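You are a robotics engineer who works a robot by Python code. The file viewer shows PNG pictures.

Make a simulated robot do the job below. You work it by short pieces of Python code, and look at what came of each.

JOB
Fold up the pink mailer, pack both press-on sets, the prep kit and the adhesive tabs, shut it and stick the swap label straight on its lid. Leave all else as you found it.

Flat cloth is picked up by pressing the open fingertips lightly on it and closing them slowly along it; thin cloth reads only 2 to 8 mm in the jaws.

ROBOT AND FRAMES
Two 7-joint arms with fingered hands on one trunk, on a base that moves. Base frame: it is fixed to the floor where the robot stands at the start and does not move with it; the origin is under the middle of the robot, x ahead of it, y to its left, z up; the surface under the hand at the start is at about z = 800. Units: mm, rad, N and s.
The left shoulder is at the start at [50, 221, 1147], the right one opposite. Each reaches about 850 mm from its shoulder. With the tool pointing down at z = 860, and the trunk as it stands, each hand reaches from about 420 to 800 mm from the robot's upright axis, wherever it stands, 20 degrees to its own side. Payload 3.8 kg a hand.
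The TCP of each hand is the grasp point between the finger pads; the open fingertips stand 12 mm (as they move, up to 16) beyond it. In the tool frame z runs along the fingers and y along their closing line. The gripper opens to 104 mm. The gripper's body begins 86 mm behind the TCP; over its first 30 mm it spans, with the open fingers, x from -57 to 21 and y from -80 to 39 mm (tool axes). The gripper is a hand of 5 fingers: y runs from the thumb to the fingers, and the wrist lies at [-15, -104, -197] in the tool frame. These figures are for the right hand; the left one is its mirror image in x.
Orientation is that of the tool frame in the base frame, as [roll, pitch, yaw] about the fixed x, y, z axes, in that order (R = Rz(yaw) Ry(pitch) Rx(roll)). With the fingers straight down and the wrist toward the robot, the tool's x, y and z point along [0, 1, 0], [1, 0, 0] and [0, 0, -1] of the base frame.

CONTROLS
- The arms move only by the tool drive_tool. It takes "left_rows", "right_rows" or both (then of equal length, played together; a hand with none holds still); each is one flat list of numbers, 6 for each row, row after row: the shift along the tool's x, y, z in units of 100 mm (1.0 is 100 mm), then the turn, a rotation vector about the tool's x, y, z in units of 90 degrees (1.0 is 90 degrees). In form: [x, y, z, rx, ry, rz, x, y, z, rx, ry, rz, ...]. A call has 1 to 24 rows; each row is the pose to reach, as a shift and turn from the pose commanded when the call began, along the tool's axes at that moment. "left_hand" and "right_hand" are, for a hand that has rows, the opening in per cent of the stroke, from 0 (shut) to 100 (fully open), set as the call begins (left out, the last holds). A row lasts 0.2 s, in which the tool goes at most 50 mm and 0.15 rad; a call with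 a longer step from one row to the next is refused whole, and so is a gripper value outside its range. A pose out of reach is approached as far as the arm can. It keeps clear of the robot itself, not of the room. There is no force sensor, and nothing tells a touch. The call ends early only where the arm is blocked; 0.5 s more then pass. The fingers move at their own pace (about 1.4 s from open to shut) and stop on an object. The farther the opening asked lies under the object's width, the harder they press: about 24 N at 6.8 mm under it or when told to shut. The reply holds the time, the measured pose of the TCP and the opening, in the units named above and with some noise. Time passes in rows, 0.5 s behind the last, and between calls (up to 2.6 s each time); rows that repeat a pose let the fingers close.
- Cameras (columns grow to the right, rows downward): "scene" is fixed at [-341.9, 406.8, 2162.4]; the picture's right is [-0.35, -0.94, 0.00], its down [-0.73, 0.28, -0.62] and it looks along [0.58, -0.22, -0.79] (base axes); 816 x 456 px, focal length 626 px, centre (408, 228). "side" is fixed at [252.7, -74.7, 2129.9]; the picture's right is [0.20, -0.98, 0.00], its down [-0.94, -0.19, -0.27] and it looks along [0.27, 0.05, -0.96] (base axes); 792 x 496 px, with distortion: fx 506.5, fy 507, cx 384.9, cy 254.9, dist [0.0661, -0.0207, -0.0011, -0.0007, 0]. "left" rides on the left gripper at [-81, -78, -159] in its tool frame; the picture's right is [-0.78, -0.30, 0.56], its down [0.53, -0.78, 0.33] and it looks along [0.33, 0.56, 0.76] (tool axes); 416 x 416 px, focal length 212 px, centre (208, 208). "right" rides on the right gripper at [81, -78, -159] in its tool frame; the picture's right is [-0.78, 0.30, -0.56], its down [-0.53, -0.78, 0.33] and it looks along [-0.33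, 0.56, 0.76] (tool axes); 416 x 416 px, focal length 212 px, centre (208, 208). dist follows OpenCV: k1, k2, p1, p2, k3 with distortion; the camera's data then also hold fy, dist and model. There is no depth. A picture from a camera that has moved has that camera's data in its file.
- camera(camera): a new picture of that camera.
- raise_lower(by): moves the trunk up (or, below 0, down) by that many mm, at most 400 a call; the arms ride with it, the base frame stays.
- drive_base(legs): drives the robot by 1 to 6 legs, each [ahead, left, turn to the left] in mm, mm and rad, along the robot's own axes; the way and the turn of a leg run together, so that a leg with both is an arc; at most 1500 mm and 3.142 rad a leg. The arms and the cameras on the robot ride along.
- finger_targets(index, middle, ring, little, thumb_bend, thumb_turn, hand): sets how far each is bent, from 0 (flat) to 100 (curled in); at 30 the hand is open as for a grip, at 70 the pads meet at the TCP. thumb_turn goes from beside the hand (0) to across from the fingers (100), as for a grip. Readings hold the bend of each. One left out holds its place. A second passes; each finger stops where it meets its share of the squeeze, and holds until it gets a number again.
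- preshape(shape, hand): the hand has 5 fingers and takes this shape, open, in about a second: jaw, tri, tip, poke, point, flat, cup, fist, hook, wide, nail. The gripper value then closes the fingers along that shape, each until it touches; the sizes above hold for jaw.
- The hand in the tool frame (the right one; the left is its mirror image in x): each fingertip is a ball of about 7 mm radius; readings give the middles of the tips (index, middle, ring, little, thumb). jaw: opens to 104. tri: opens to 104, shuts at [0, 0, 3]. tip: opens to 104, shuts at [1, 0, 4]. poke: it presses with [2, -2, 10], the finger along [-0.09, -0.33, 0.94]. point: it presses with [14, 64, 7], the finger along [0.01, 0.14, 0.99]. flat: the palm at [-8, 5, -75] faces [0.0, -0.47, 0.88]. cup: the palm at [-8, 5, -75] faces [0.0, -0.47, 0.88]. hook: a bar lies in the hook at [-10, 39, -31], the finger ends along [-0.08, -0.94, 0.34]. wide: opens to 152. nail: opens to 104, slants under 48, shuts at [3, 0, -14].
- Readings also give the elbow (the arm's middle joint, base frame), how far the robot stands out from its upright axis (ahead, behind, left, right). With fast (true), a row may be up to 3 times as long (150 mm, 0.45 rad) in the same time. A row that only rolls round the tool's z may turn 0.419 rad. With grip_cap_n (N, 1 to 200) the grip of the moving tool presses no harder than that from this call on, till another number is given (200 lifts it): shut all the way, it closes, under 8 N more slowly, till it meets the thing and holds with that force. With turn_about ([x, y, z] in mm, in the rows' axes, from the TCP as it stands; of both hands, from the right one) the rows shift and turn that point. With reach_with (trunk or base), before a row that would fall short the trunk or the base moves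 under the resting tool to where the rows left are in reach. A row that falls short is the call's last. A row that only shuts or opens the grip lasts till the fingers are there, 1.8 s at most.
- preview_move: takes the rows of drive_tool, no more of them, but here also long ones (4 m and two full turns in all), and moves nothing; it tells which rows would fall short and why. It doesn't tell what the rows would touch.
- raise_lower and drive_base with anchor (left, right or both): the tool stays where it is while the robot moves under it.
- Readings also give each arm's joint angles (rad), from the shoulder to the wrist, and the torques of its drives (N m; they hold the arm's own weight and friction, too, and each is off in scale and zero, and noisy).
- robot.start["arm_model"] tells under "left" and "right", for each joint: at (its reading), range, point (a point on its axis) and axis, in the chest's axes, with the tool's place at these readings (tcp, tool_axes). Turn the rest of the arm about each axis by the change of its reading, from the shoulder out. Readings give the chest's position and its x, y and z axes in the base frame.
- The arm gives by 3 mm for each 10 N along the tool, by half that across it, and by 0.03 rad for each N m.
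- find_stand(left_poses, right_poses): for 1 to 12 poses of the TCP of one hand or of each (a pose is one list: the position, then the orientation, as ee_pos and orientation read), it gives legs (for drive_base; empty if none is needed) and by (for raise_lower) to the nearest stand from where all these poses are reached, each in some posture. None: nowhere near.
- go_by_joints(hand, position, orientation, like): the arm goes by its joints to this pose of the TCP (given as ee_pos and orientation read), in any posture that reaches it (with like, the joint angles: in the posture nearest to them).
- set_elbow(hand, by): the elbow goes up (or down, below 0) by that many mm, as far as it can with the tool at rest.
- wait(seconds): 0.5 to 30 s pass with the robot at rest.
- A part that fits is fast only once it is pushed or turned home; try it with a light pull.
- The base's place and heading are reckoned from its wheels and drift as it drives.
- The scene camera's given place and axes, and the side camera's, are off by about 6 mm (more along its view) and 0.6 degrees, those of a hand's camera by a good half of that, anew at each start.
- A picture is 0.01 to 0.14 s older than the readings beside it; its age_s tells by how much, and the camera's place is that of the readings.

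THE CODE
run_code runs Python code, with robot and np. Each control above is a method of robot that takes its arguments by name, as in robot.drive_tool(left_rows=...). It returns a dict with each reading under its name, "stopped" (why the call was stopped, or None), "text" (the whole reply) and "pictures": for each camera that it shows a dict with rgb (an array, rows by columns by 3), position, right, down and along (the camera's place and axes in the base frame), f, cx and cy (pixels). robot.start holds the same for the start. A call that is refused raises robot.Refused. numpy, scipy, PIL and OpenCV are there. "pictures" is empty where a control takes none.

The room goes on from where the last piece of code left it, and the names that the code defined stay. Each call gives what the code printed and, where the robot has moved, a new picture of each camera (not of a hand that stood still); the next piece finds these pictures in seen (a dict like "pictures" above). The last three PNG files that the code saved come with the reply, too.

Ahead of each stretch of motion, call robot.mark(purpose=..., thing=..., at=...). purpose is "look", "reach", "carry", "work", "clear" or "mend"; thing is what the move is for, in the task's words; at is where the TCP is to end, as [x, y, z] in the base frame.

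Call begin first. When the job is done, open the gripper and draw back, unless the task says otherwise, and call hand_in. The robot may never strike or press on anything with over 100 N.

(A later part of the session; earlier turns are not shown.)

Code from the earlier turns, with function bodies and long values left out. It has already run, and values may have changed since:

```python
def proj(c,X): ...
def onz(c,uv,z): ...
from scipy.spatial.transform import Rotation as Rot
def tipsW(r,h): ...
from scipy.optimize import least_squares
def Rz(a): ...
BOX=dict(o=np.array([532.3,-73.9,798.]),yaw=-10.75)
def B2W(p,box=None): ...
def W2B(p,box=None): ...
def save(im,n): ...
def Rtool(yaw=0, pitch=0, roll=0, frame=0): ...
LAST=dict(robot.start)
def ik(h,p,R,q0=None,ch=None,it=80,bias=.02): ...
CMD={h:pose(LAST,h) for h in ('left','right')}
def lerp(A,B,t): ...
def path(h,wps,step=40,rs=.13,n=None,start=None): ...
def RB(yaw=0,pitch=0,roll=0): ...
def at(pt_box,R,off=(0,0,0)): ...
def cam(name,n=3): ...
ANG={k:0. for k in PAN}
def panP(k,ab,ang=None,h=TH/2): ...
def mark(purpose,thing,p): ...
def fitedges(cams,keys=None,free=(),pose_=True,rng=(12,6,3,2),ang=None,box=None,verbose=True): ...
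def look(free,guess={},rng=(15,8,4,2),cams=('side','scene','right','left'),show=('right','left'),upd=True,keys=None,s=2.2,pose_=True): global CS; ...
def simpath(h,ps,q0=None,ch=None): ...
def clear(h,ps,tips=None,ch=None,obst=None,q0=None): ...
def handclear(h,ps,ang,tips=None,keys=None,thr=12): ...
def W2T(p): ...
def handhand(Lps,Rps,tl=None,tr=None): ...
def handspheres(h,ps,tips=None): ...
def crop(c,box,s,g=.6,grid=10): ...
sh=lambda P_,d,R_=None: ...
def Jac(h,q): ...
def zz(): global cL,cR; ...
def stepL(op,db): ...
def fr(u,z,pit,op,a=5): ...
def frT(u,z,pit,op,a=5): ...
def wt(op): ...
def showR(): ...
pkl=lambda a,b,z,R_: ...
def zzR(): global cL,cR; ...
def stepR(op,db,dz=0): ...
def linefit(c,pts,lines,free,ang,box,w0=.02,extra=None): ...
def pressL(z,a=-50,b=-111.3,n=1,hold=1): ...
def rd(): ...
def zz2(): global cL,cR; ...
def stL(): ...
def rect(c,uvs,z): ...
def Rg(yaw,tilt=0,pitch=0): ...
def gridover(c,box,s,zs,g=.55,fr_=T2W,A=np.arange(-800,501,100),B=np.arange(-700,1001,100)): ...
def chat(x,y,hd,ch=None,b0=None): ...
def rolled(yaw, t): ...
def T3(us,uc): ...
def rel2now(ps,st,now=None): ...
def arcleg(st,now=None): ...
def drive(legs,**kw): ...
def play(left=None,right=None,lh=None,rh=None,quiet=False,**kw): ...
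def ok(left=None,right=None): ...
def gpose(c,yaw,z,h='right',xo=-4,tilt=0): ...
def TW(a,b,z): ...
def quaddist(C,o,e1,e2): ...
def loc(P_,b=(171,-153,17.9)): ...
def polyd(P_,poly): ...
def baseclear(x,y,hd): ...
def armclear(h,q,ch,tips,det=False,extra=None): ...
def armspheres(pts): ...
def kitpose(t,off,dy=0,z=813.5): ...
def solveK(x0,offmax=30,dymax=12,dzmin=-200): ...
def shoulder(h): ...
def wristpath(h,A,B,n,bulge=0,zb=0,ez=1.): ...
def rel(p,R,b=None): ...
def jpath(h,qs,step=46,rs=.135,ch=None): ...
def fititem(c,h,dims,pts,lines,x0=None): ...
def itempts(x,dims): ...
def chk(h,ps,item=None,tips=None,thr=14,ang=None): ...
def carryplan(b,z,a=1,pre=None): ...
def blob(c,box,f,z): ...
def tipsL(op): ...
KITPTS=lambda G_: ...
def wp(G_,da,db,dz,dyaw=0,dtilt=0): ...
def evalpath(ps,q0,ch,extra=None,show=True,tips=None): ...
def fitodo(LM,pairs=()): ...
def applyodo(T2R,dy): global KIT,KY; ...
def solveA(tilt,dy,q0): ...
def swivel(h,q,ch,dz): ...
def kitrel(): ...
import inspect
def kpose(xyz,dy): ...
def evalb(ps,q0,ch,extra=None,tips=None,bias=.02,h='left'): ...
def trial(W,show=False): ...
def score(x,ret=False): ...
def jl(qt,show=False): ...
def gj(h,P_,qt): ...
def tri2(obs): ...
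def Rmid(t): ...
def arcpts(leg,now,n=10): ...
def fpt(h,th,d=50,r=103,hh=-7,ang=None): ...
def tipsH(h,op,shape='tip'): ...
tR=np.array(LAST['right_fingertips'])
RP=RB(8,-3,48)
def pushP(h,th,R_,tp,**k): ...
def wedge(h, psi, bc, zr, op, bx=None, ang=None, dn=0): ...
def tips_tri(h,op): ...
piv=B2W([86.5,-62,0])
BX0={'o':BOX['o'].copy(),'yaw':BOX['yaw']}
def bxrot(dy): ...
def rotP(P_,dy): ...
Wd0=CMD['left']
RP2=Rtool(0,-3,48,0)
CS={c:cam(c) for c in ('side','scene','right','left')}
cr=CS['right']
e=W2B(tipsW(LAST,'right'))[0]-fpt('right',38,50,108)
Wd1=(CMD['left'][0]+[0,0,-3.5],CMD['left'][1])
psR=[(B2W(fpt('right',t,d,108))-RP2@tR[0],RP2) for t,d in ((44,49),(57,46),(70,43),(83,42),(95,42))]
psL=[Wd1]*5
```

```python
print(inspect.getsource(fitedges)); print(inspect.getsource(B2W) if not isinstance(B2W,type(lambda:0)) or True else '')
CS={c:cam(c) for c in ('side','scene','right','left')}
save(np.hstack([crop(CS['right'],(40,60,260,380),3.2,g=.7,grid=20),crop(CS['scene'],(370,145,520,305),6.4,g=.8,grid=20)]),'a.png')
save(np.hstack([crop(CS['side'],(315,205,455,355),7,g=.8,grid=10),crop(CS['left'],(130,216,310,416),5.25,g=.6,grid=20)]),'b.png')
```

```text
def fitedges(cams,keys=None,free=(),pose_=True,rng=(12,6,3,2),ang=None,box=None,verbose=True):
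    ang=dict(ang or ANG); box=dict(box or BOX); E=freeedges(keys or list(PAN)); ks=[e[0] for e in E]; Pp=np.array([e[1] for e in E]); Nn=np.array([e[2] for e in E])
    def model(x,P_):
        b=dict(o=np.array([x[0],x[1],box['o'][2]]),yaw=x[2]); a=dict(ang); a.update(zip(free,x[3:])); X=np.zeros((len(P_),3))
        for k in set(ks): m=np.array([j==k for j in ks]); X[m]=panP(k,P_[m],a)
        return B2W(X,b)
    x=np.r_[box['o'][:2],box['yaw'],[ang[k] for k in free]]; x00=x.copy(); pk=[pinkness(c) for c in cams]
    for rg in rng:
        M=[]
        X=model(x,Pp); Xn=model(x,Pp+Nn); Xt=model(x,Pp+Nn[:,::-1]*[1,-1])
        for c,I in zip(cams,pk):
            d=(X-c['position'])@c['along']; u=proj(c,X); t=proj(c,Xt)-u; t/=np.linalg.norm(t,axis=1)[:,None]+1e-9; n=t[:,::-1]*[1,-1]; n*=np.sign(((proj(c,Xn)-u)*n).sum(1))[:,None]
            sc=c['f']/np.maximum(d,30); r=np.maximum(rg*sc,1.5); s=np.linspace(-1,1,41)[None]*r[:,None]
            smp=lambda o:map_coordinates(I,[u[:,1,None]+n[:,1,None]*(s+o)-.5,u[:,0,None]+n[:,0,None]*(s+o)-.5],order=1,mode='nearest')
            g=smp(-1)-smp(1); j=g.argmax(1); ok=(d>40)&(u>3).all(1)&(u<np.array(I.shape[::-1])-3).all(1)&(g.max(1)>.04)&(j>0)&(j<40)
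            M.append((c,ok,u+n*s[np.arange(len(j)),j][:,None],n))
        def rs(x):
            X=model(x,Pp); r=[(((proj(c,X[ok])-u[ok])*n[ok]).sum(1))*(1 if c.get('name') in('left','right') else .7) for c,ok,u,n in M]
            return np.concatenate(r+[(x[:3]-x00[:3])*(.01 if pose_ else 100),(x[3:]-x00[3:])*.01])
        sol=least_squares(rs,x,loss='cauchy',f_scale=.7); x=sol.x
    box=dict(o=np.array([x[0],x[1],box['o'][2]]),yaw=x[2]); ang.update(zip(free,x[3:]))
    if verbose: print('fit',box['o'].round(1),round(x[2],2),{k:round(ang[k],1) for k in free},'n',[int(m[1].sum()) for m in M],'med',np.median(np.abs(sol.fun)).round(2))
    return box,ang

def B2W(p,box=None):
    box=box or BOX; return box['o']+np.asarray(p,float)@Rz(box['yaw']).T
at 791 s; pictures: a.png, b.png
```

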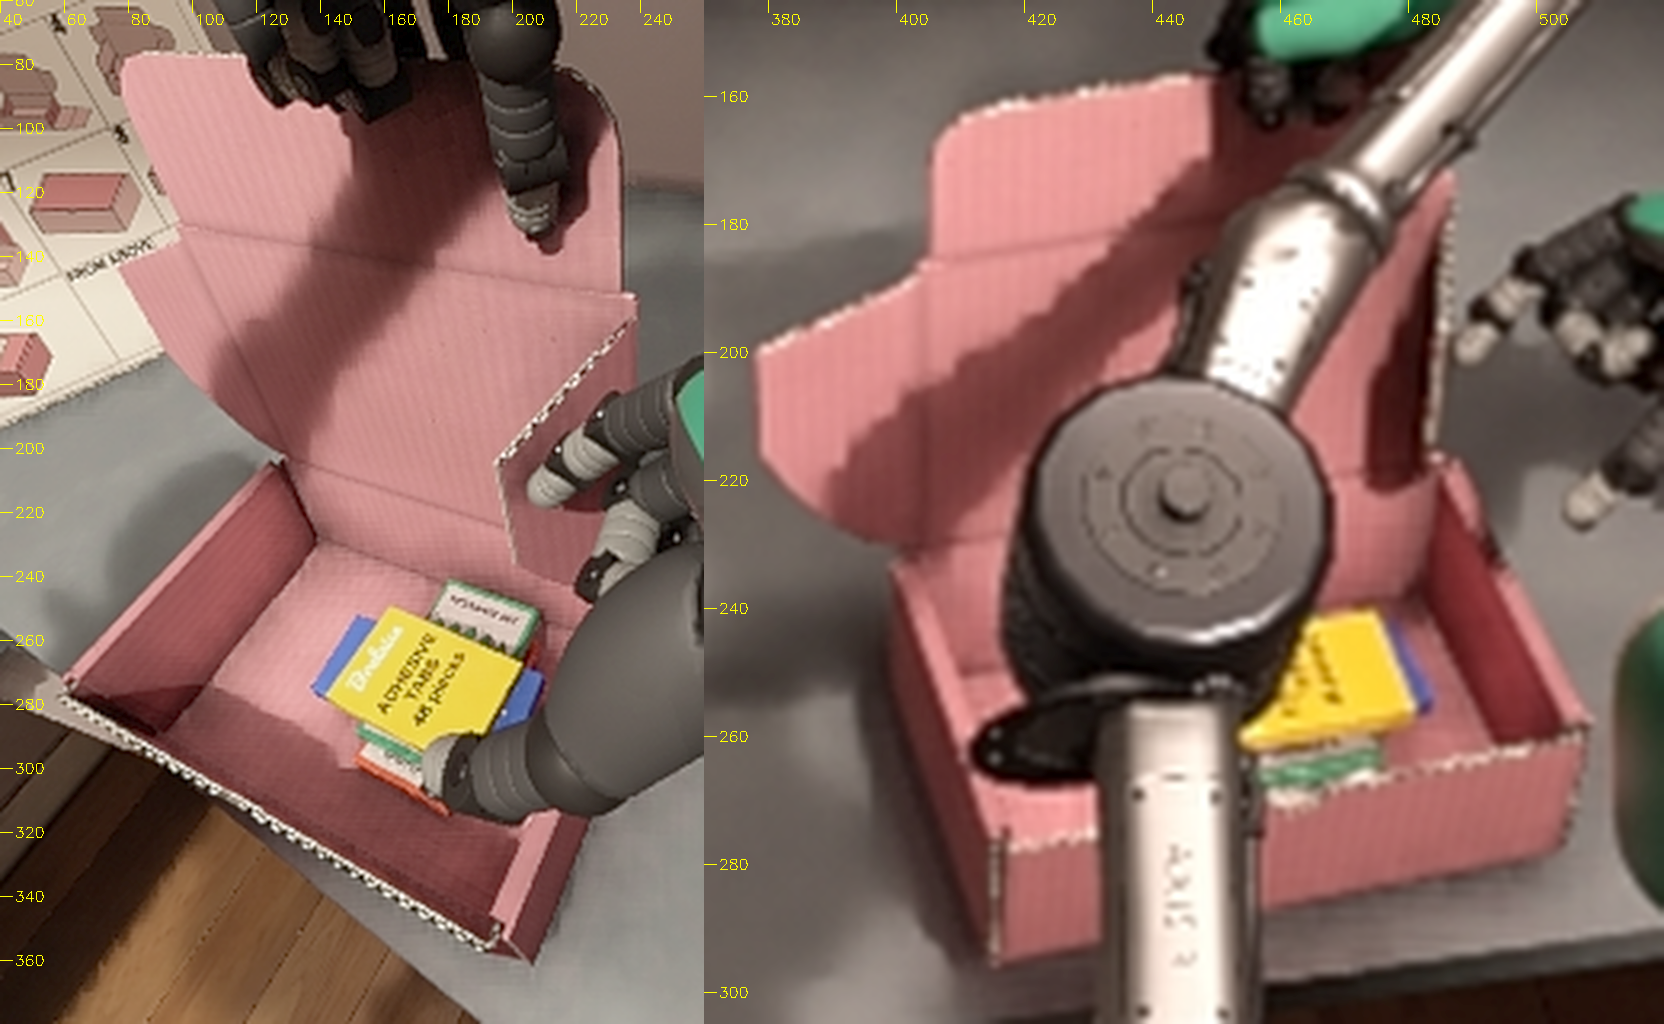

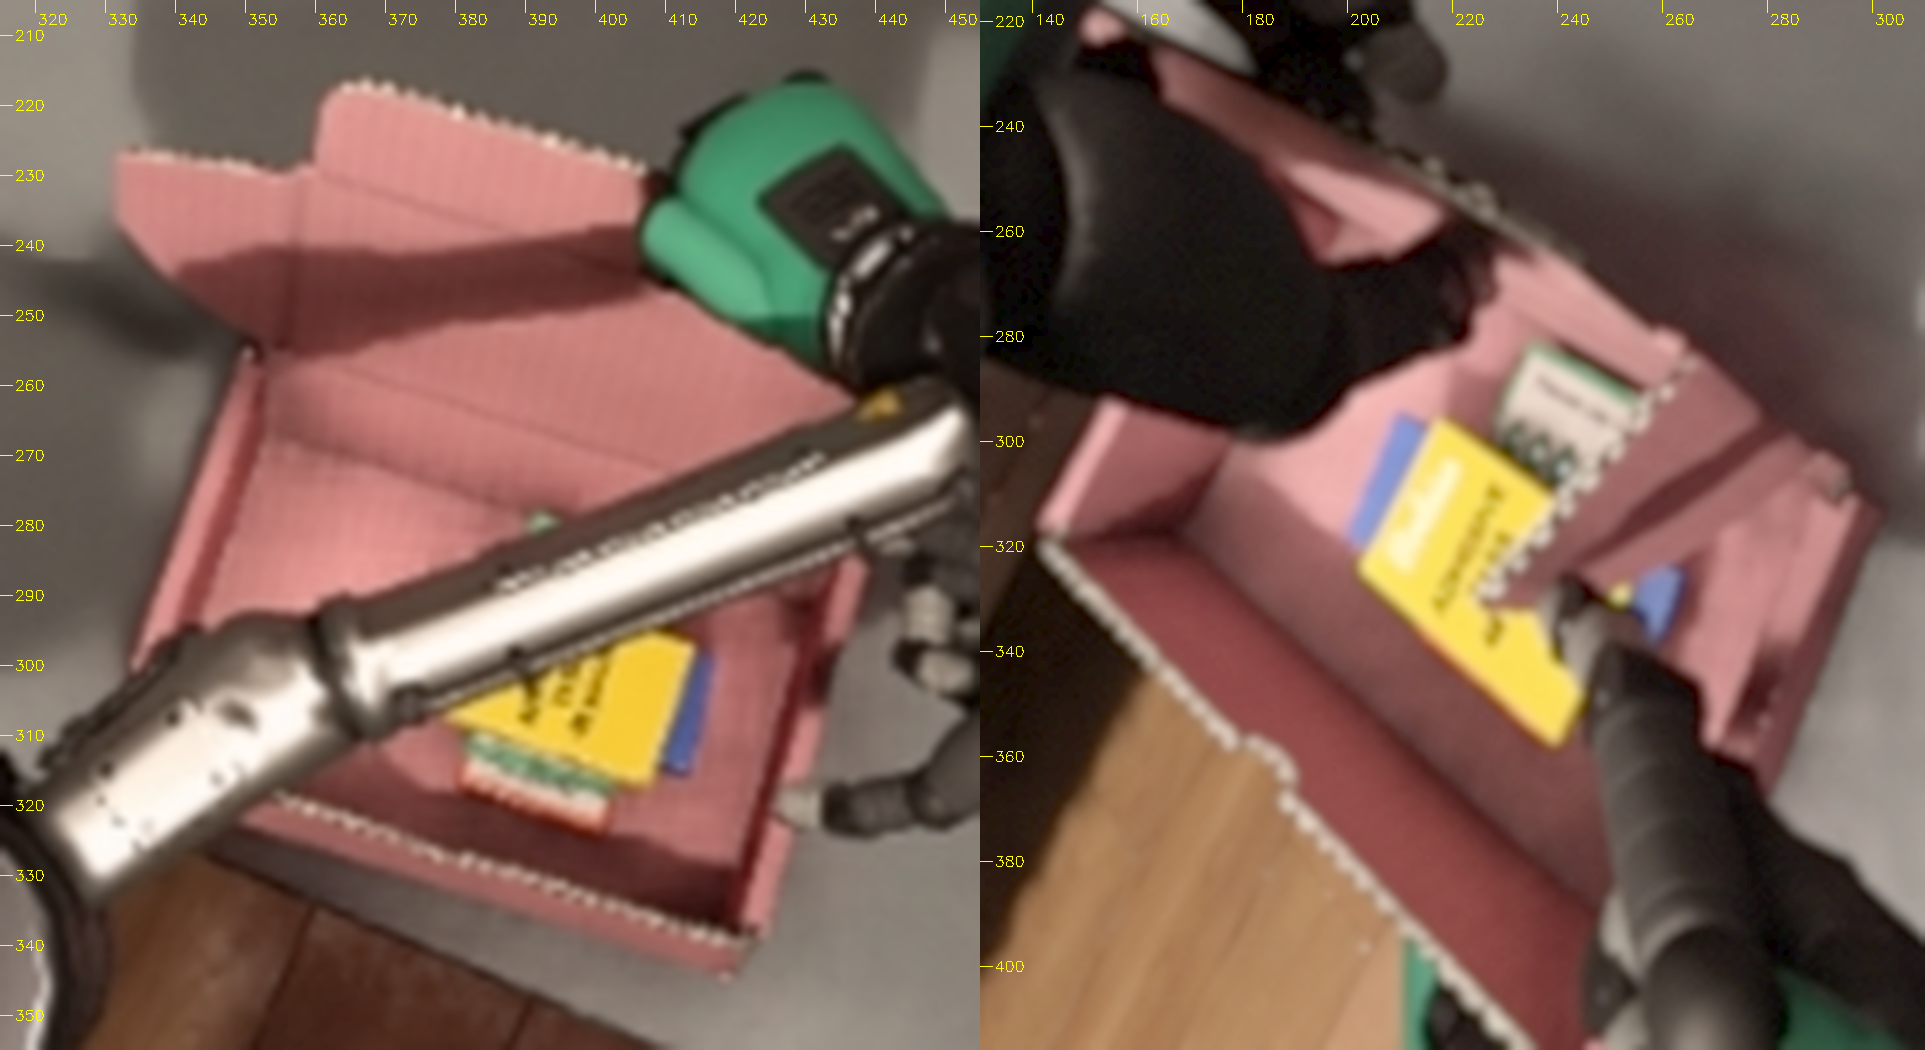

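```python
def fit6(obs,free,x0=None,ang=None):
    ang=dict(ang or ANG)
    def W(x,k,ab):
        a=dict(ang); a.update(zip(free,x[6:])); return np.array([x[0],x[1],798+x[2]])+Rz(x[5])@Rot.from_euler('xy',x[3:5],degrees=True).apply(panP(k,[ab],a)[0])
    def rs(x): return np.concatenate([proj(CS[c],W(x,k,ab)[None])[0]-uv-(ODO.get(c,0) if False else 0) if c in('left','right') else proj(CS[c],(W(x,k,ab)+[4.5,1.5,0])[None])[0]-uv for c,k,ab,uv in obs])
    x=np.r_[BOX['o'][:2],0,0,0,BOX['yaw'],[ang[k] for k in free]]; s=least_squares(rs,x,loss='soft_l1'); print(s.x.round(1),dict(zip(free,s.x[6:].round(1))),np.abs(s.fun).round(0)); return s.x
obs=[('right','front',(-147.5,115.5),(59,279)),('right','front',(-147.5,-115.5),(194,356)),('right','base',(-74.2,-118.5),(206,362)),('right','base',(73,110),(138,229)),
('right','lid',(290.7,107.5),(95,130)),('right','lid',(290.7,-107.5),(239,152)),('right','flR',(263,-171.5),(195,204)),('right','flR',(211,-171.5),(200,235)),('right','flL',(263,171.5),(76,142)),
('scene','base',(-74.2,118.5),(415.5,296)),('scene','base',(-74.2,-118.5),(505,277)),('scene','front',(-147.5,115.5),(416,277)),('scene','front',(-147.5,-115.5),(507,260)),('scene','lid',(290.7,107.5),(403.5,187)),('scene','lid',(290.7,-107.5),(487,172)),('scene','flL',(263,171.5),(378,200)),
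('side','flL',(263,171.5),(331.5,226.5)),('side','base',(-74.2,-118.5),(420,345)),('side','lid',(290.7,107.5),(358,229)),('left','front',(-147.5,115.5),(142,319)),('left','flR',(263,-171.5),(225,331))]
x=fit6(obs,['lid','flR','flL'])
```

```text
[490.3 -20.8  18.    2.5   5.8  -5.8   4.1 112.5   0.9] {'lid': np.float64(4.1), 'flR': np.float64(112.5), 'flL': np.float64(0.9)} [0. 1. 0. 3. 3. 0. 5. 0. 0. 0. 0. 0. 0. 1. 3. 1. 0. 1. 1. 2. 1. 1. 1. 0.
 0. 0. 1. 1. 0. 0. 0. 1. 1. 1. 1. 1. 1. 1. 1. 1. 3. 1.]
at 791 s; pictures: none, as the robot has not moved
```

```python
L0,R0_=CMD['left'],CMD['right']
mv=lambda P_,d:(P_[0]+np.array(d,float),P_[1])
dd=[(10,-2,0),(20,-4,0),(30,-6,-1),(32,-6,-7),(32,-6,-13)]
psL=[mv(L0,d) for d in dd]; psR=[mv(R0_,d) for d in dd]
print(simpath('left',psL)[-1][0].round(2)); ok(psL,psR)
mark('mend','pink mailer',psL[-1])
r=play(left=psL,right=psR)
CS={c:cam(c) for c in ('side','scene','right','left')}
save(np.hstack([crop(CS['right'],(40,60,260,380),3.2,g=.7,grid=20),crop(CS['scene'],(370,135,520,295),6.4,g=.8,grid=20)]),'a.png')
```

```text
[ 1.9  -0.38 -1.6   0.37  1.08 -1.66  1.5 ]
every row is in reach
["left joints allow a turn about the tool's z of: [2.094, 0.0]", "right joints allow a turn about the tool's z of: [1.396, -0.175]"]
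left box [148.3 -65.4 239.7] err(box ax) [-1.4 -0.8  0.4] rot [ 0.1 -0.1 -0.4] open 25.3 q [ 1.9  -0.41 -1.59  0.4   1.07 -1.67  1.51] tq [16.31, 2.15, 0.94, -0.15, -0.81, -0.06, 0.41]
   tips box [[165.9, -54.1, 235.6], [151.8, -43.8, 236.4], [123.2, -57.8, 294.4], [114.6, -52.4, 301.8], [137.9, -81.3, 237.2]] bend [61.0, 61.0, 95.0, 96.0, 60.0, 100.0]
right box [  44.6 -121.2  176.5] err(box ax) [-3.1 -1.6 -0.5] rot [-0.1 -0.1 -0.1] open 75.3 q [ 1.33  1.2  -1.27  2.02  1.46 -0.59  1.06] tq [9.68, 2.28, 9.51, 1.2, 0.22, 1.02, -0.17]
   tips box [[88.1, -106.2, 172.2], [51.5, -161.6, 201.7], [53.6, -179.3, 194.8], [54.5, -191.0, 191.0], [-0.4, -131.6, 176.1]] bend [40.0, 93.0, 95.0, 96.0, 42.0, 99.0]
at 794 s; pictures: scene, right, left, side, a.png
```

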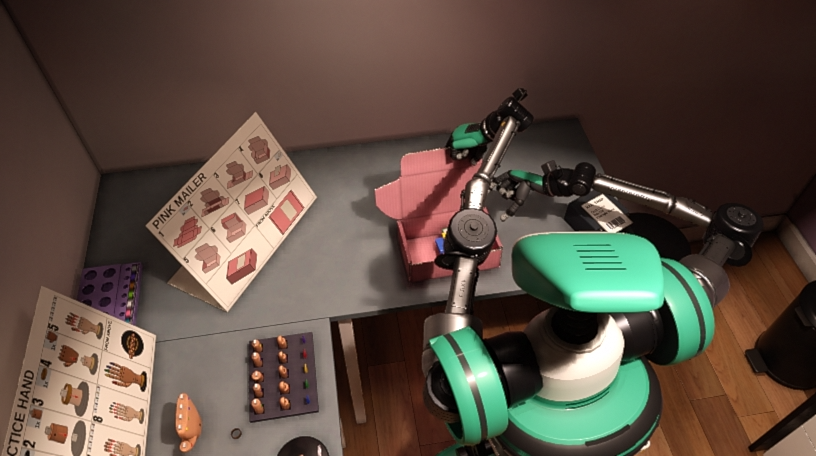

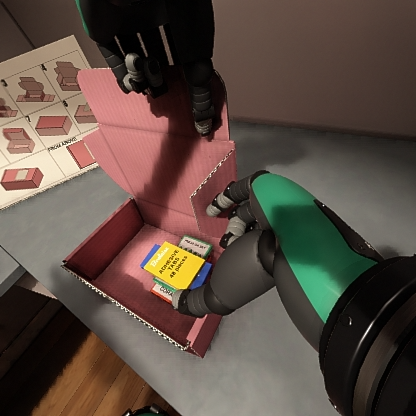

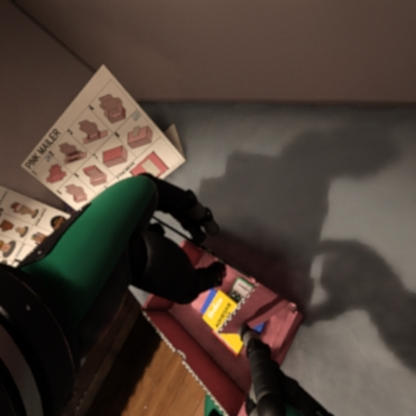

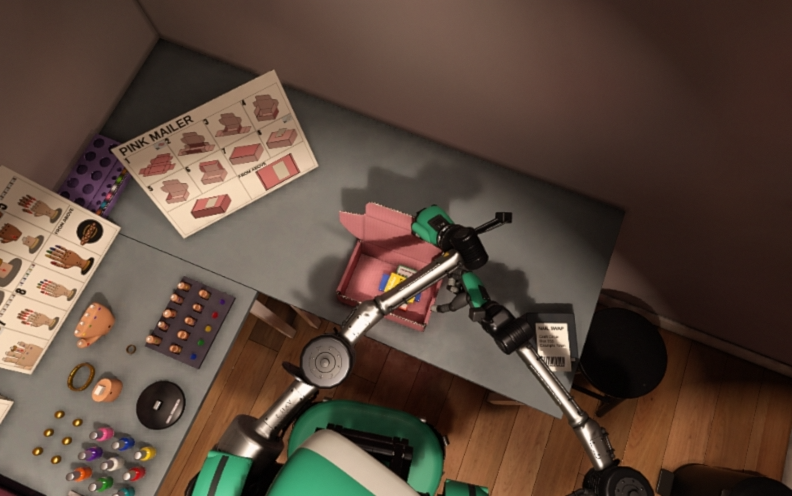

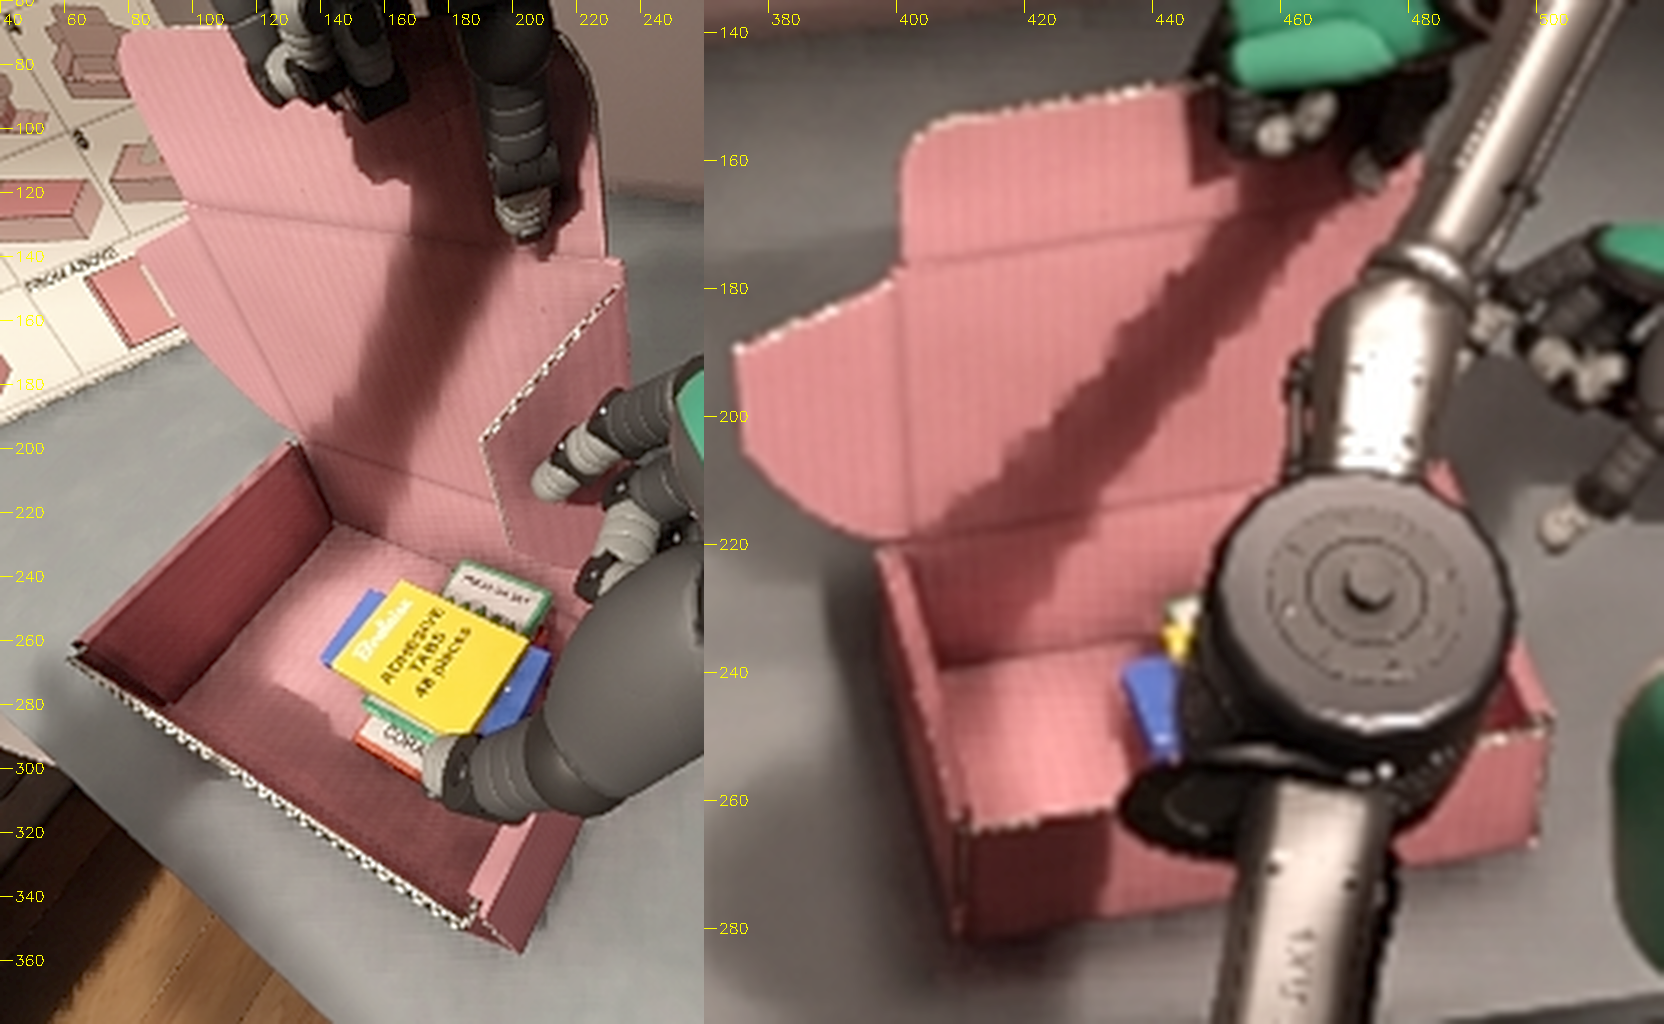

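```python
obs=[('right','front',(-147.5,115.5),(60.5,265.5)),('right','front',(-147.5,-115.5),(186,350)),('right','base',(-74.2,-118.5),(203,358)),('right','base',(73,110),(144,224)),
('right','lid',(290.7,107.5),(98,123.5)),('right','lid',(290.7,-107.5),(235,141.5)),('right','flR',(263,-171.5),(190,197)),('right','flR',(211,-171.5),(199,231)),('right','flL',(263,171.5),(83,139)),
('scene','base',(-74.2,118.5),(410,282)),('scene','base',(-74.2,-118.5),(500,267)),('scene','front',(-147.5,115.5),(411,264.5)),('scene','front',(-147.5,-115.5),(501.5,249)),('scene','lid',(290.7,107.5),(399.5,176.5)),('scene','flL',(263,171.5),(375,189.5)),('scene','base',(73,110),(407,239))]
ANG.update(lid=4,flR=110); BOX['o']=np.array([520,-25,798.]); BOX['yaw']=-7
x=fit6(obs,['lid','flR','flL'])
```

```text
[528.9 -29.2  11.9   0.    7.3  -9.    6.7 110.5   1.1] {'lid': np.float64(6.7), 'flR': np.float64(110.5), 'flL': np.float64(1.1)} [0. 1. 1. 1. 0. 0. 3. 0. 0. 1. 0. 1. 0. 0. 1. 1. 1. 1. 0. 1. 0. 1. 0. 1.
 0. 1. 0. 0. 1. 0. 5. 1.]
at 794 s; pictures: none, as the robot has not moved
```

```python
BOX['o']=np.array([529.,-29.2,798]); BOX['yaw']=-9.
L0,R0_=CMD['left'],CMD['right']
psL=[sh(L0,d) for d in ((-10,0,1),(-20,0,2),(-30,0,2),(-35,0,2),(-38,0,2),(-40,0,2),(-40,0,2))]
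psR=[sh(R0_,d) for d in ((-7,-1,0),(-15,-3,-1),(-22,-8,-2),(-26,-18,-2),(-28,-32,-2),(-28,-48,0),(-28,-66,4))]
ok(psL,psR); r=play(left=psL,right=psR)
nb,na=look(['lid','flR','tuck'],guess={'flR':68,'lid':10,'tuck':0},rng=(12,8,6,4,2),cams=('right','left','side','scene'))
print(W2T(B2W([[-74,118,0],[-74,-118,0]])))
```

```text
every row is in reach
["left joints allow a turn about the tool's z of: [2.443, -0.175]", "right joints allow a turn about the tool's z of: [2.618, 0.0]"]
left box [ 75.5 -67.9 241.5] err(box ax) [-0.3 -3.   0.2] rot [ 0.  -0.3  0.1] open 22.5 q [ 1.9  -0.19 -1.56  0.87  1.08 -1.81  1.73] tq [15.9, 2.02, 2.8, -0.31, -0.62, -0.46, 0.19]
   tips box [[93.7, -57.6, 237.4], [80.2, -46.6, 238.2], [50.8, -59.0, 296.1], [42.4, -53.1, 303.6], [63.8, -84.4, 238.3]] bend [61.0, 60.0, 95.0, 96.0, 61.0, 100.0]
right box [ -19.  -180.5  180.5] err(box ax) [-1.4 -1.2 -0.5] rot [ 0.  -0.1 -0.1] open 75.0 q [ 1.26  1.45 -1.23  2.12  1.73 -0.55  0.79] tq [7.75, 3.74, 9.34, 0.68, 0.29, 0.77, -0.14]
   tips box [[23.6, -168.2, 177.4], [-14.6, -221.3, 205.6], [-13.7, -239.0, 198.7], [-13.4, -250.8, 194.8], [-64.5, -188.0, 180.0]] bend [40.0, 93.0, 95.0, 96.0, 42.0, 99.0]
fit [529.3 -22.5 798. ] -9.96 {'lid': np.float64(8.8), 'flR': np.float64(59.3), 'tuck': np.float64(-3.4)} n [134, 39, 151, 198] med 0.38
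[[-88.14580592 166.89679955   0.        ]
 [-84.8872389  -69.08070306   0.        ]]
at 796 s; pictures: scene, right, left, side, a.png
```

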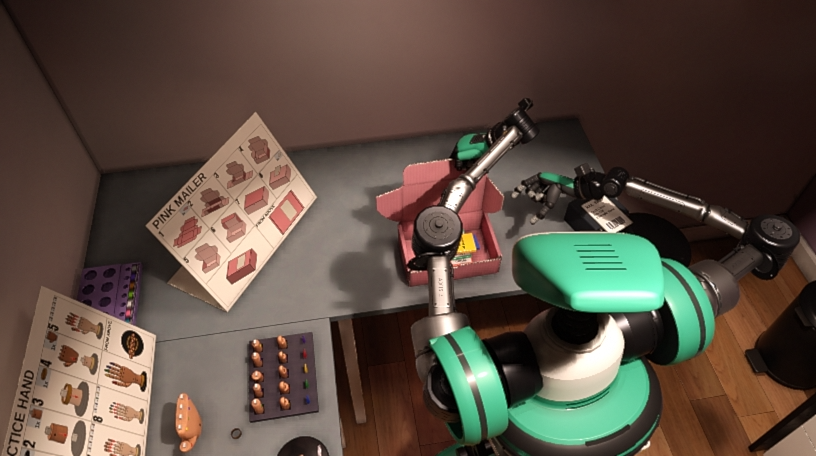

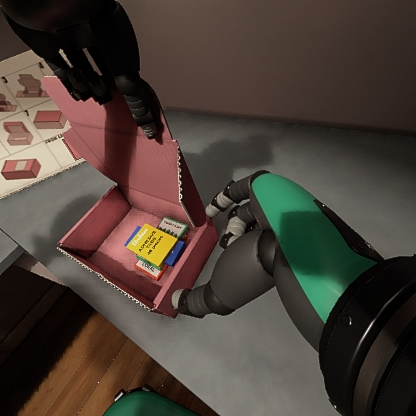

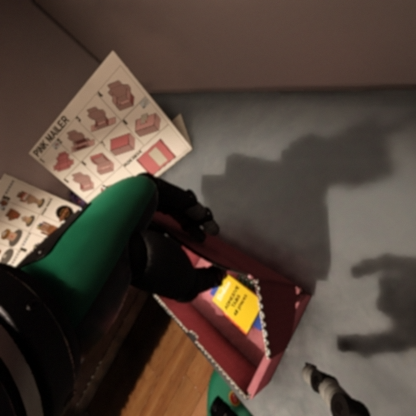

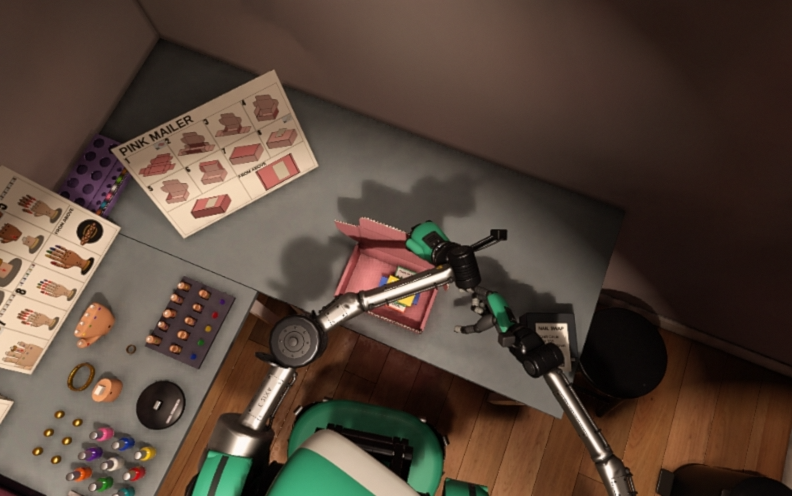

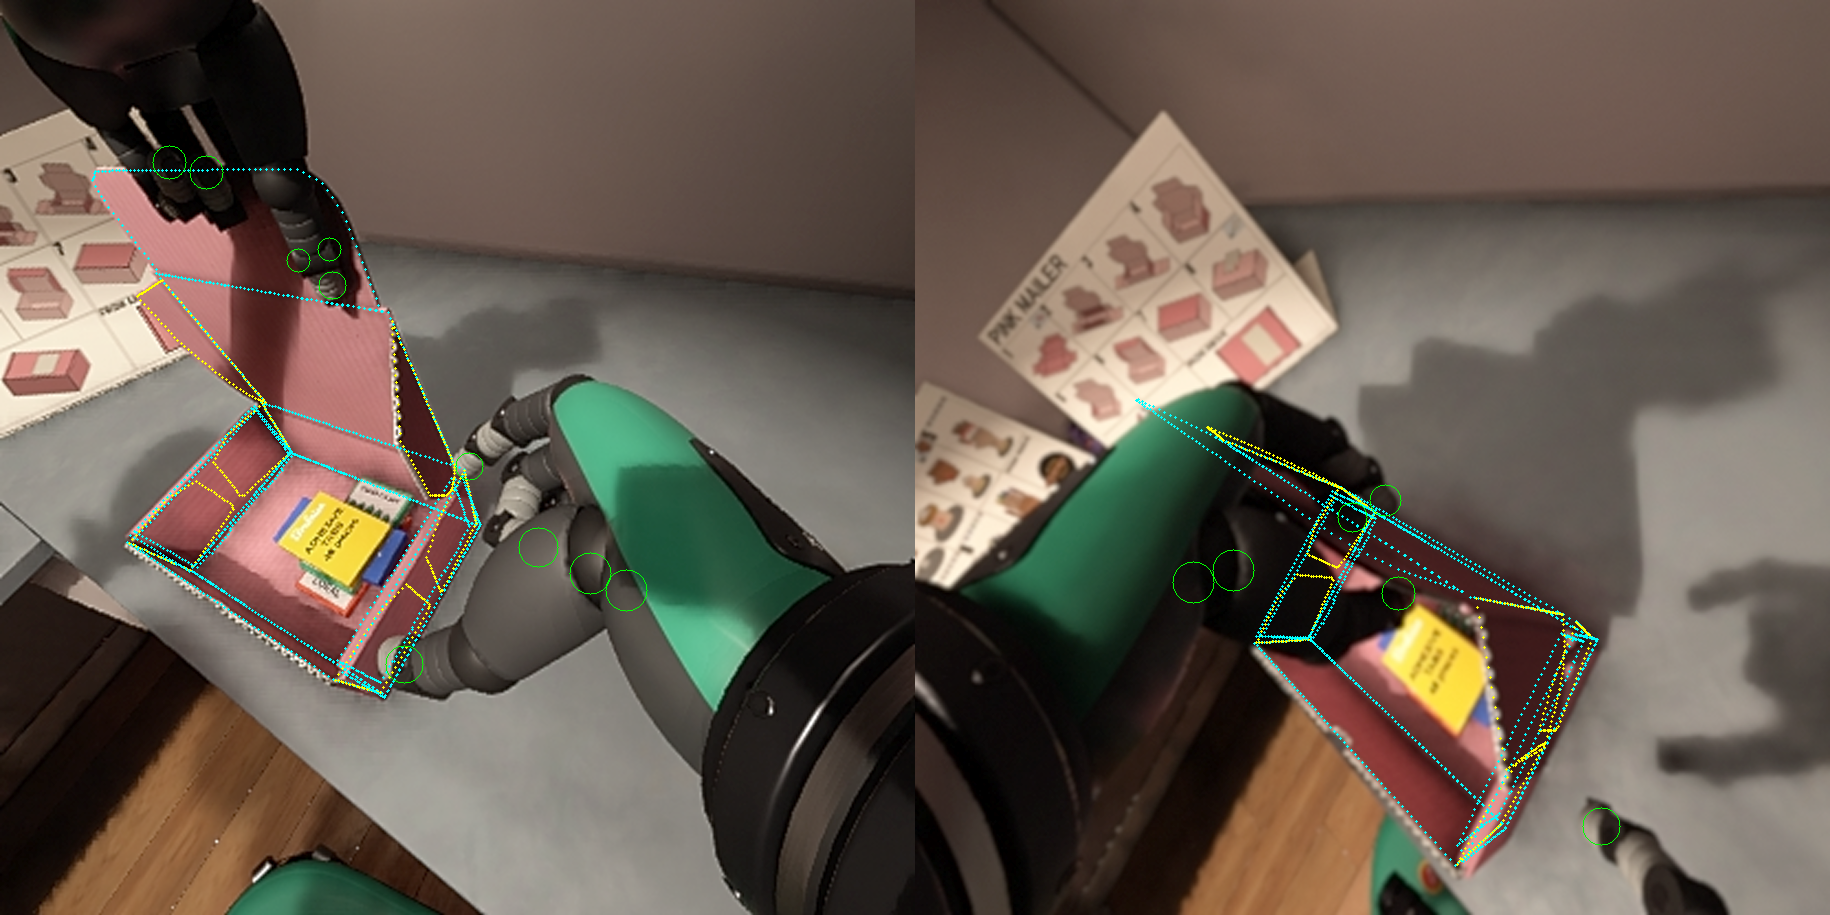

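```python
cr=CS['right']; Tc=np.array([W2B(onz(cr,np.array(uv)/2.2,798+47)) for uv in ((317,492),(394,521),(356,586),(283,546))]); print(Tc.round(0),Tc.mean(0))
tC=np.array([[0,7.5,4],[-9,-3,-57],[-25.5,-6,-65],[-37,-6,-70],[0,-7.5,3.]])
def angS(lam,th,tk=0,**k): return {**ANG,'back':88,'lid':lam+2,'flL':th,'tuck':tk,**k}
RPL=RB(-8,-3,-48); tL=tips_tri('left',76)
for yaw,pitch,roll in ((0,25,15),(10,25,15),(20,25,10),(15,20,20),(25,25,20),(0,15,15)):
    A_=at([Tc[:,0].mean(),Tc[:,1].mean(),56],RB(yaw,pitch,roll),(0,0,3.5))
    d1=handclear('right',A_,ANG,tips=tC,thr=25); d2=handclear('right',A_,angS(25,40),tips=tC,thr=25,keys=['lid','tuck','flR']); d3=[handclear('right',A_,angS(l,60,t),tips=tC,thr=40,keys=['lid','tuck','flR']) for l,t in ((10,95),(20,95))]
    C,r_=handspheres('right',A_,tC); Cb=W2B(C)
    print(yaw,pitch,roll,d1,d2,d3,'hh',handhand([at([16,105,140],RPL,tL[0])],[A_],tL,tC),ik('right',*A_,bias=0)[0].round(2))
```

```text
[[ 30.  11.  47.]
 [ 33. -72.  47.]
 [-24. -76.  47.]
 [-23.   4.  47.]] [  3.97139409 -33.27597805  47.        ]
0 25 15 {'outR': (23.6, 45), 'spR': (16.9, 45), 'inR': (16.9, 45)} {'lid': (22.6, 0), 'flR': (17.7, 8)} [{'flR': (26.8, 8)}, {'lid': (29.9, 0), 'tuck': (27.9, 2), 'flR': (20.9, 8)}] hh 115 [ 1.11  0.58 -1.47  2.01 -0.09 -1.46  1.81]
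10 25 15 {'outR': (21.7, 45), 'spR': (15.1, 45), 'inR': (15.1, 45)} {'lid': (18.4, 8), 'flR': (13.8, 8)} [{'lid': (35.3, 8), 'flR': (22.5, 8)}, {'lid': (24.4, 8), 'tuck': (26.7, 2), 'flR': (16.9, 8)}] hh 128 [ 1.08  0.68 -1.43  2.05 -0.06 -1.24  1.71]
20 25 10 {'spR': (19.0, 45), 'inR': (19.0, 45)} {'lid': (8.9, 8), 'flR': (16.4, 8)} [{'lid': (26.4, 8), 'flR': (25.3, 8)}, {'lid': (14.9, 8), 'tuck': (25.2, 2), 'flR': (19.5, 8)}] hh 120 [ 1.09  0.74 -1.42  2.06  0.   -1.08  1.53]
15 20 20 {'outR': (18.9, 45), 'spR': (12.1, 45), 'inR': (12.1, 45), 'flR': (20.9, 8)} {'lid': (8.9, 8), 'flR': (7.2, 8)} [{'lid': (23.3, 8), 'flR': (14.5, 8)}, {'lid': (14.0, 8), 'tuck': (21.8, 2), 'flR': (9.7, 8)}] hh 131 [ 1.09  0.77 -1.38  2.05  0.11 -1.03  1.65]
25 25 20 {'beR': (24.3, 45), 'outR': (18.8, 45), 'spR': (12.0, 45), 'inR': (12.0, 45), 'flR': (20.7, 8)} {'lid': (5.0, 8), 'flR': (7.1, 8)} [{'lid': (19.1, 8), 'flR': (14.3, 8)}, {'lid': (9.9, 8), 'tuck': (26.1, 2), 'flR': (9.6, 8)}] hh 131 [ 1.    0.83 -1.33  2.05  0.05 -0.82  1.56]
0 15 15 {'outR': (23.7, 45), 'spR': (17.2, 45), 'inR': (17.2, 45)} {'lid': (10.7, 0), 'flR': (12.0, 8)} [{'lid': (30.1, 0), 'tuck': (38.6, 2), 'flR': (20.3, 8)}, {'lid': (17.4, 0), 'tuck': (16.4, 2), 'flR': (14.9, 8)}] hh 120 [ 1.2   0.61 -1.46  2.    0.19 -1.39  1.76]
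at 796 s; pictures: none, as the robot has not moved
```

```python
RA=RB(0,28,10); A0=at([0,-30,58.5],RA,tC[4])
psR=path('right',[at([-55,-130,165],RB(4,10,35)),at([-30,-50,115],RA),sh(A0,(-3,0,18)),(A0[0],A0[1],10)],step=40)
ANG['flL']=1
PL0=at(fpt('left',-20,54,74),RPL,tL[0])
psL=path('left',[sh(CMD['left'],(-2,0,58)),at([45,90,300],RB(10,0,-25)),sh(PL0,(0,55,70)),PL0],step=44)
n=max(len(psL),len(psR)); psR=path('right',[at([-55,-130,165],RB(4,10,35)),at([-30,-50,115],RA),sh(A0,(-3,0,18)),(A0[0],A0[1],10)],step=40,n=n); print(len(psL),len(psR))
chk('left',psL,tips=tL,thr=10); print('R'); chk('right',psR,thr=12); chk('right',psR,tips=tC,thr=12)
print([handhand([a],[b],tL,tC) for a,b in zip(psL,psR)]); o=clear('left',psL); o=clear('right',psR,tips=tC); ok(psL,psR)
```

```text
15 15
0 [ 76. -70. 283.] {'tuck': (7.5, 23)} 
1 [ 73. -57. 299.] {'tuck': (9.5, 23)} 
2 [ 69. -34. 299.] {'tuck': (9.0, 23)} 
3 [ 65. -12. 300.] {'tuck': (8.3, 23)} 
4 [ 60.  10. 300.] {'tuck': (7.5, 23)} 
5 [ 56.  33. 300.] {'tuck': (6.5, 23)} 
6 [ 52.  55. 300.] {'tuck': (5.2, 23)} 
7 [ 47.  77. 300.] {'tuck': (5.6, 23)} 
8 [ 47. 104. 291.] {'tuck': (9.3, 18)} 
R
1 [ -33. -160.  174.] {'flR': (8.8, 18)} 
[94, 107, 119, 131, 141, 150, 159, 168, 179, 191, 207, 215, 229, 210, 192]
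left n 15 ikerr 0.0 q [ 1.28  0.79 -1.06  1.13  2.07 -1.05 -0.01] elbow [ 256.  373. 1066.] min elbow z 1066 {}
right n 15 ikerr 0.0 q [ 1.22  0.53 -1.58  1.98 -0.07 -1.55  1.82] elbow [ 285. -381. 1018.] min elbow z 1018 {}
every row is in reach
at 796 s; pictures: scene, side
```

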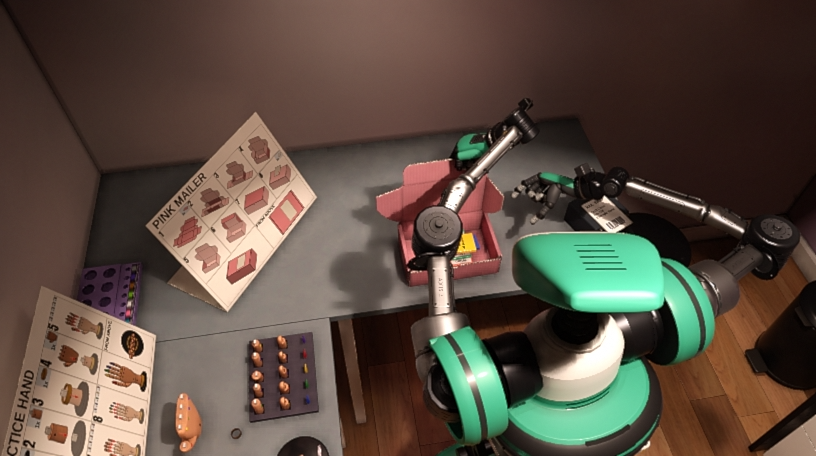

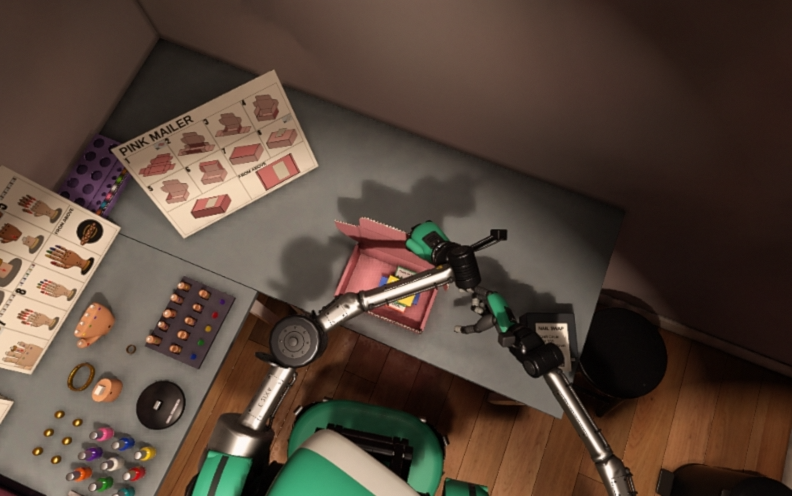

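```python
psL=[sh(CMD['left'],(0,0,6))]; psL+=path('left',[sh(CMD['left'],(-2,0,70)),at([45,95,312],RB(10,0,-25)),sh(PL0,(0,55,70)),PL0],step=44,start=psL[0])
psR=path('right',[at([-65,-140,165],RB(4,10,35)),at([-30,-50,115],RA),sh(A0,(-3,0,18)),(A0[0],A0[1],10)],step=40,n=len(psL))
chk('left',psL[2:],tips=tL,thr=10); chk('right',psR[:4],thr=12); ok(psL,psR)
mark('reach','pink mailer lid flap',PL0)
r=play(left=psL,right=psR,lh=73,rh=0); TQ0=np.array(LAST['right_joint torques'])
nb,na=look(['lid','flR','flL','tuck'],rng=(8,6,4,2),cams=('right','left','side','scene'))
```

```text
right hand would fall short: row 5 (row 5: joint 4 at its end (1 is at the shoulder); short by 3.0 mm and 0.017 rad; another posture of the arm reaches the last pose; with reach_with the robot looks for a place from which the rows are in reach)
Traceback (most recent call last):
  File "code541", line 3, in <module>
    chk('left',psL[2:],tips=tL,thr=10); chk('right',psR[:4],thr=12); ok(psL,psR)
                                                                     ~~^^^^^^^^^
  File "code445", line 10, in ok
    t=prev(left,right); assert 'every row is in reach' in t
                               ^^^^^^^^^^^^^^^^^^^^^^^^^^^^
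AssertionError
at 796 s; pictures: scene, side
```

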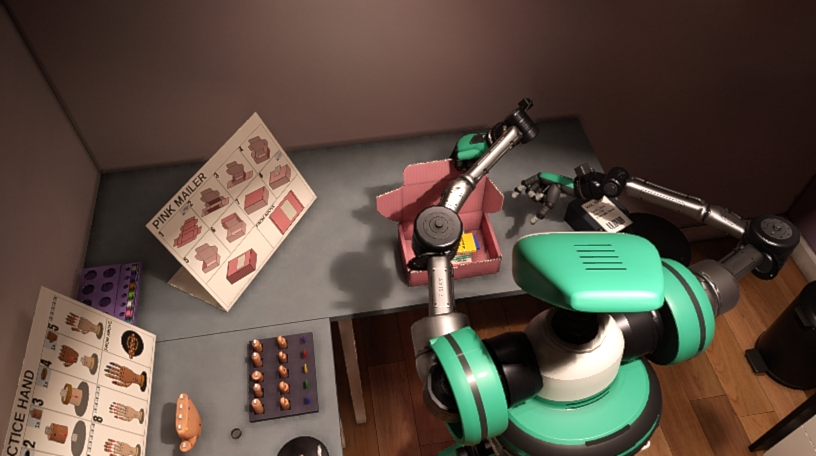

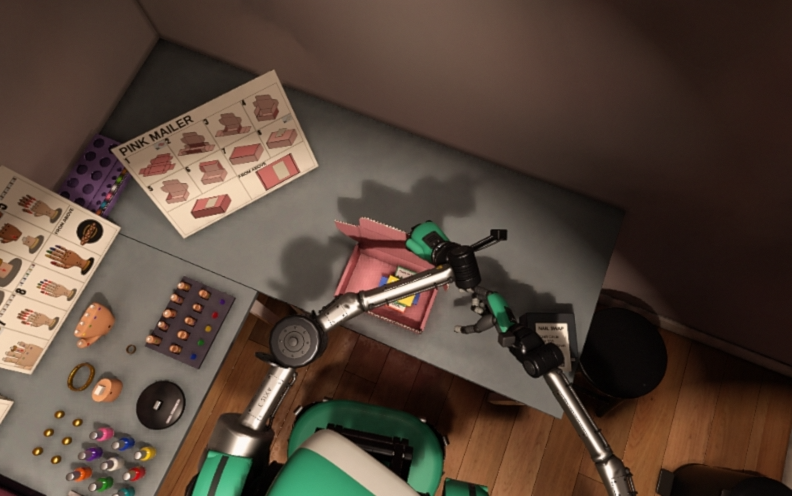

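```python
psR=path('right',[at([-50,-145,160],RB(6,2,38)),at([-25,-55,115],RB(0,18,15)),sh(A0,(-3,0,18)),(A0[0],A0[1],10)],step=40,n=len(psL))
chk('right',psR[:4],thr=12); chk('right',psR,tips=tC,thr=12); print(max(x[0][3] for x in simpath('right',psR))); ok(psL,psR)
mark('reach','pink mailer lid flap',PL0)
r=play(left=psL,right=psR,lh=73,rh=0); TQ0=np.array(LAST['right_joint torques'])
nb,na=look(['lid','flR','flL','tuck'],rng=(8,6,4,2),cams=('right','left','side','scene'))
```

```text
1 [ -37. -159.  167.] {'flR': (11.7, 18)} 
2.381752376286816
every row is in reach
["left joints allow a turn about the tool's z of: [0.698, -1.745]", "right joints allow a turn about the tool's z of: [0.873, -1.92]"]
left box [ 63.6 170.5 146.2] err(box ax) [ 1.1 -1.9  0.6] rot [-0.1  0.1  0.1] open 74.8 q [ 1.27  0.78 -1.03  1.14  2.04 -1.05  0.01] tq [15.67, 3.75, 4.42, 3.35, 0.46, 0.31, 0.27]
   tips box [[106.2, 153.7, 148.9], [107.2, 165.6, 135.6], [67.1, 228.2, 164.4], [69.0, 240.4, 161.8], [18.3, 176.2, 146.5]] bend [41.0, 41.0, 95.0, 96.0, 42.0, 99.0]
right box [  3.5 -30.5  64.5] err(box ax) [-1.7  0.5 -0.1] rot [ 0.3 -0.   0.1] open 0.0 q [ 1.28  0.53 -1.64  2.   -0.03 -1.55  1.87] tq [10.48, -0.05, 7.46, 2.17, -0.76, -0.12, -0.09]
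   tips box [[8.1, -28.3, 62.8], [-23.9, -47.1, 106.3], [-30.9, -64.4, 108.8], [-35.4, -75.9, 112.2], [-1.4, -29.2, 59.2]] bend [70.0, 96.0, 98.0, 100.0, 70.0, 100.0]
fit [525.4 -26.8 798. ] -10.52 {'lid': np.float64(8.7), 'flR': np.float64(65.5), 'flL': np.float64(0.6), 'tuck': np.float64(-4.6)} n [121, 109, 178, 137] med 0.46
at 799 s; pictures: scene, right, left, side, a.png
```

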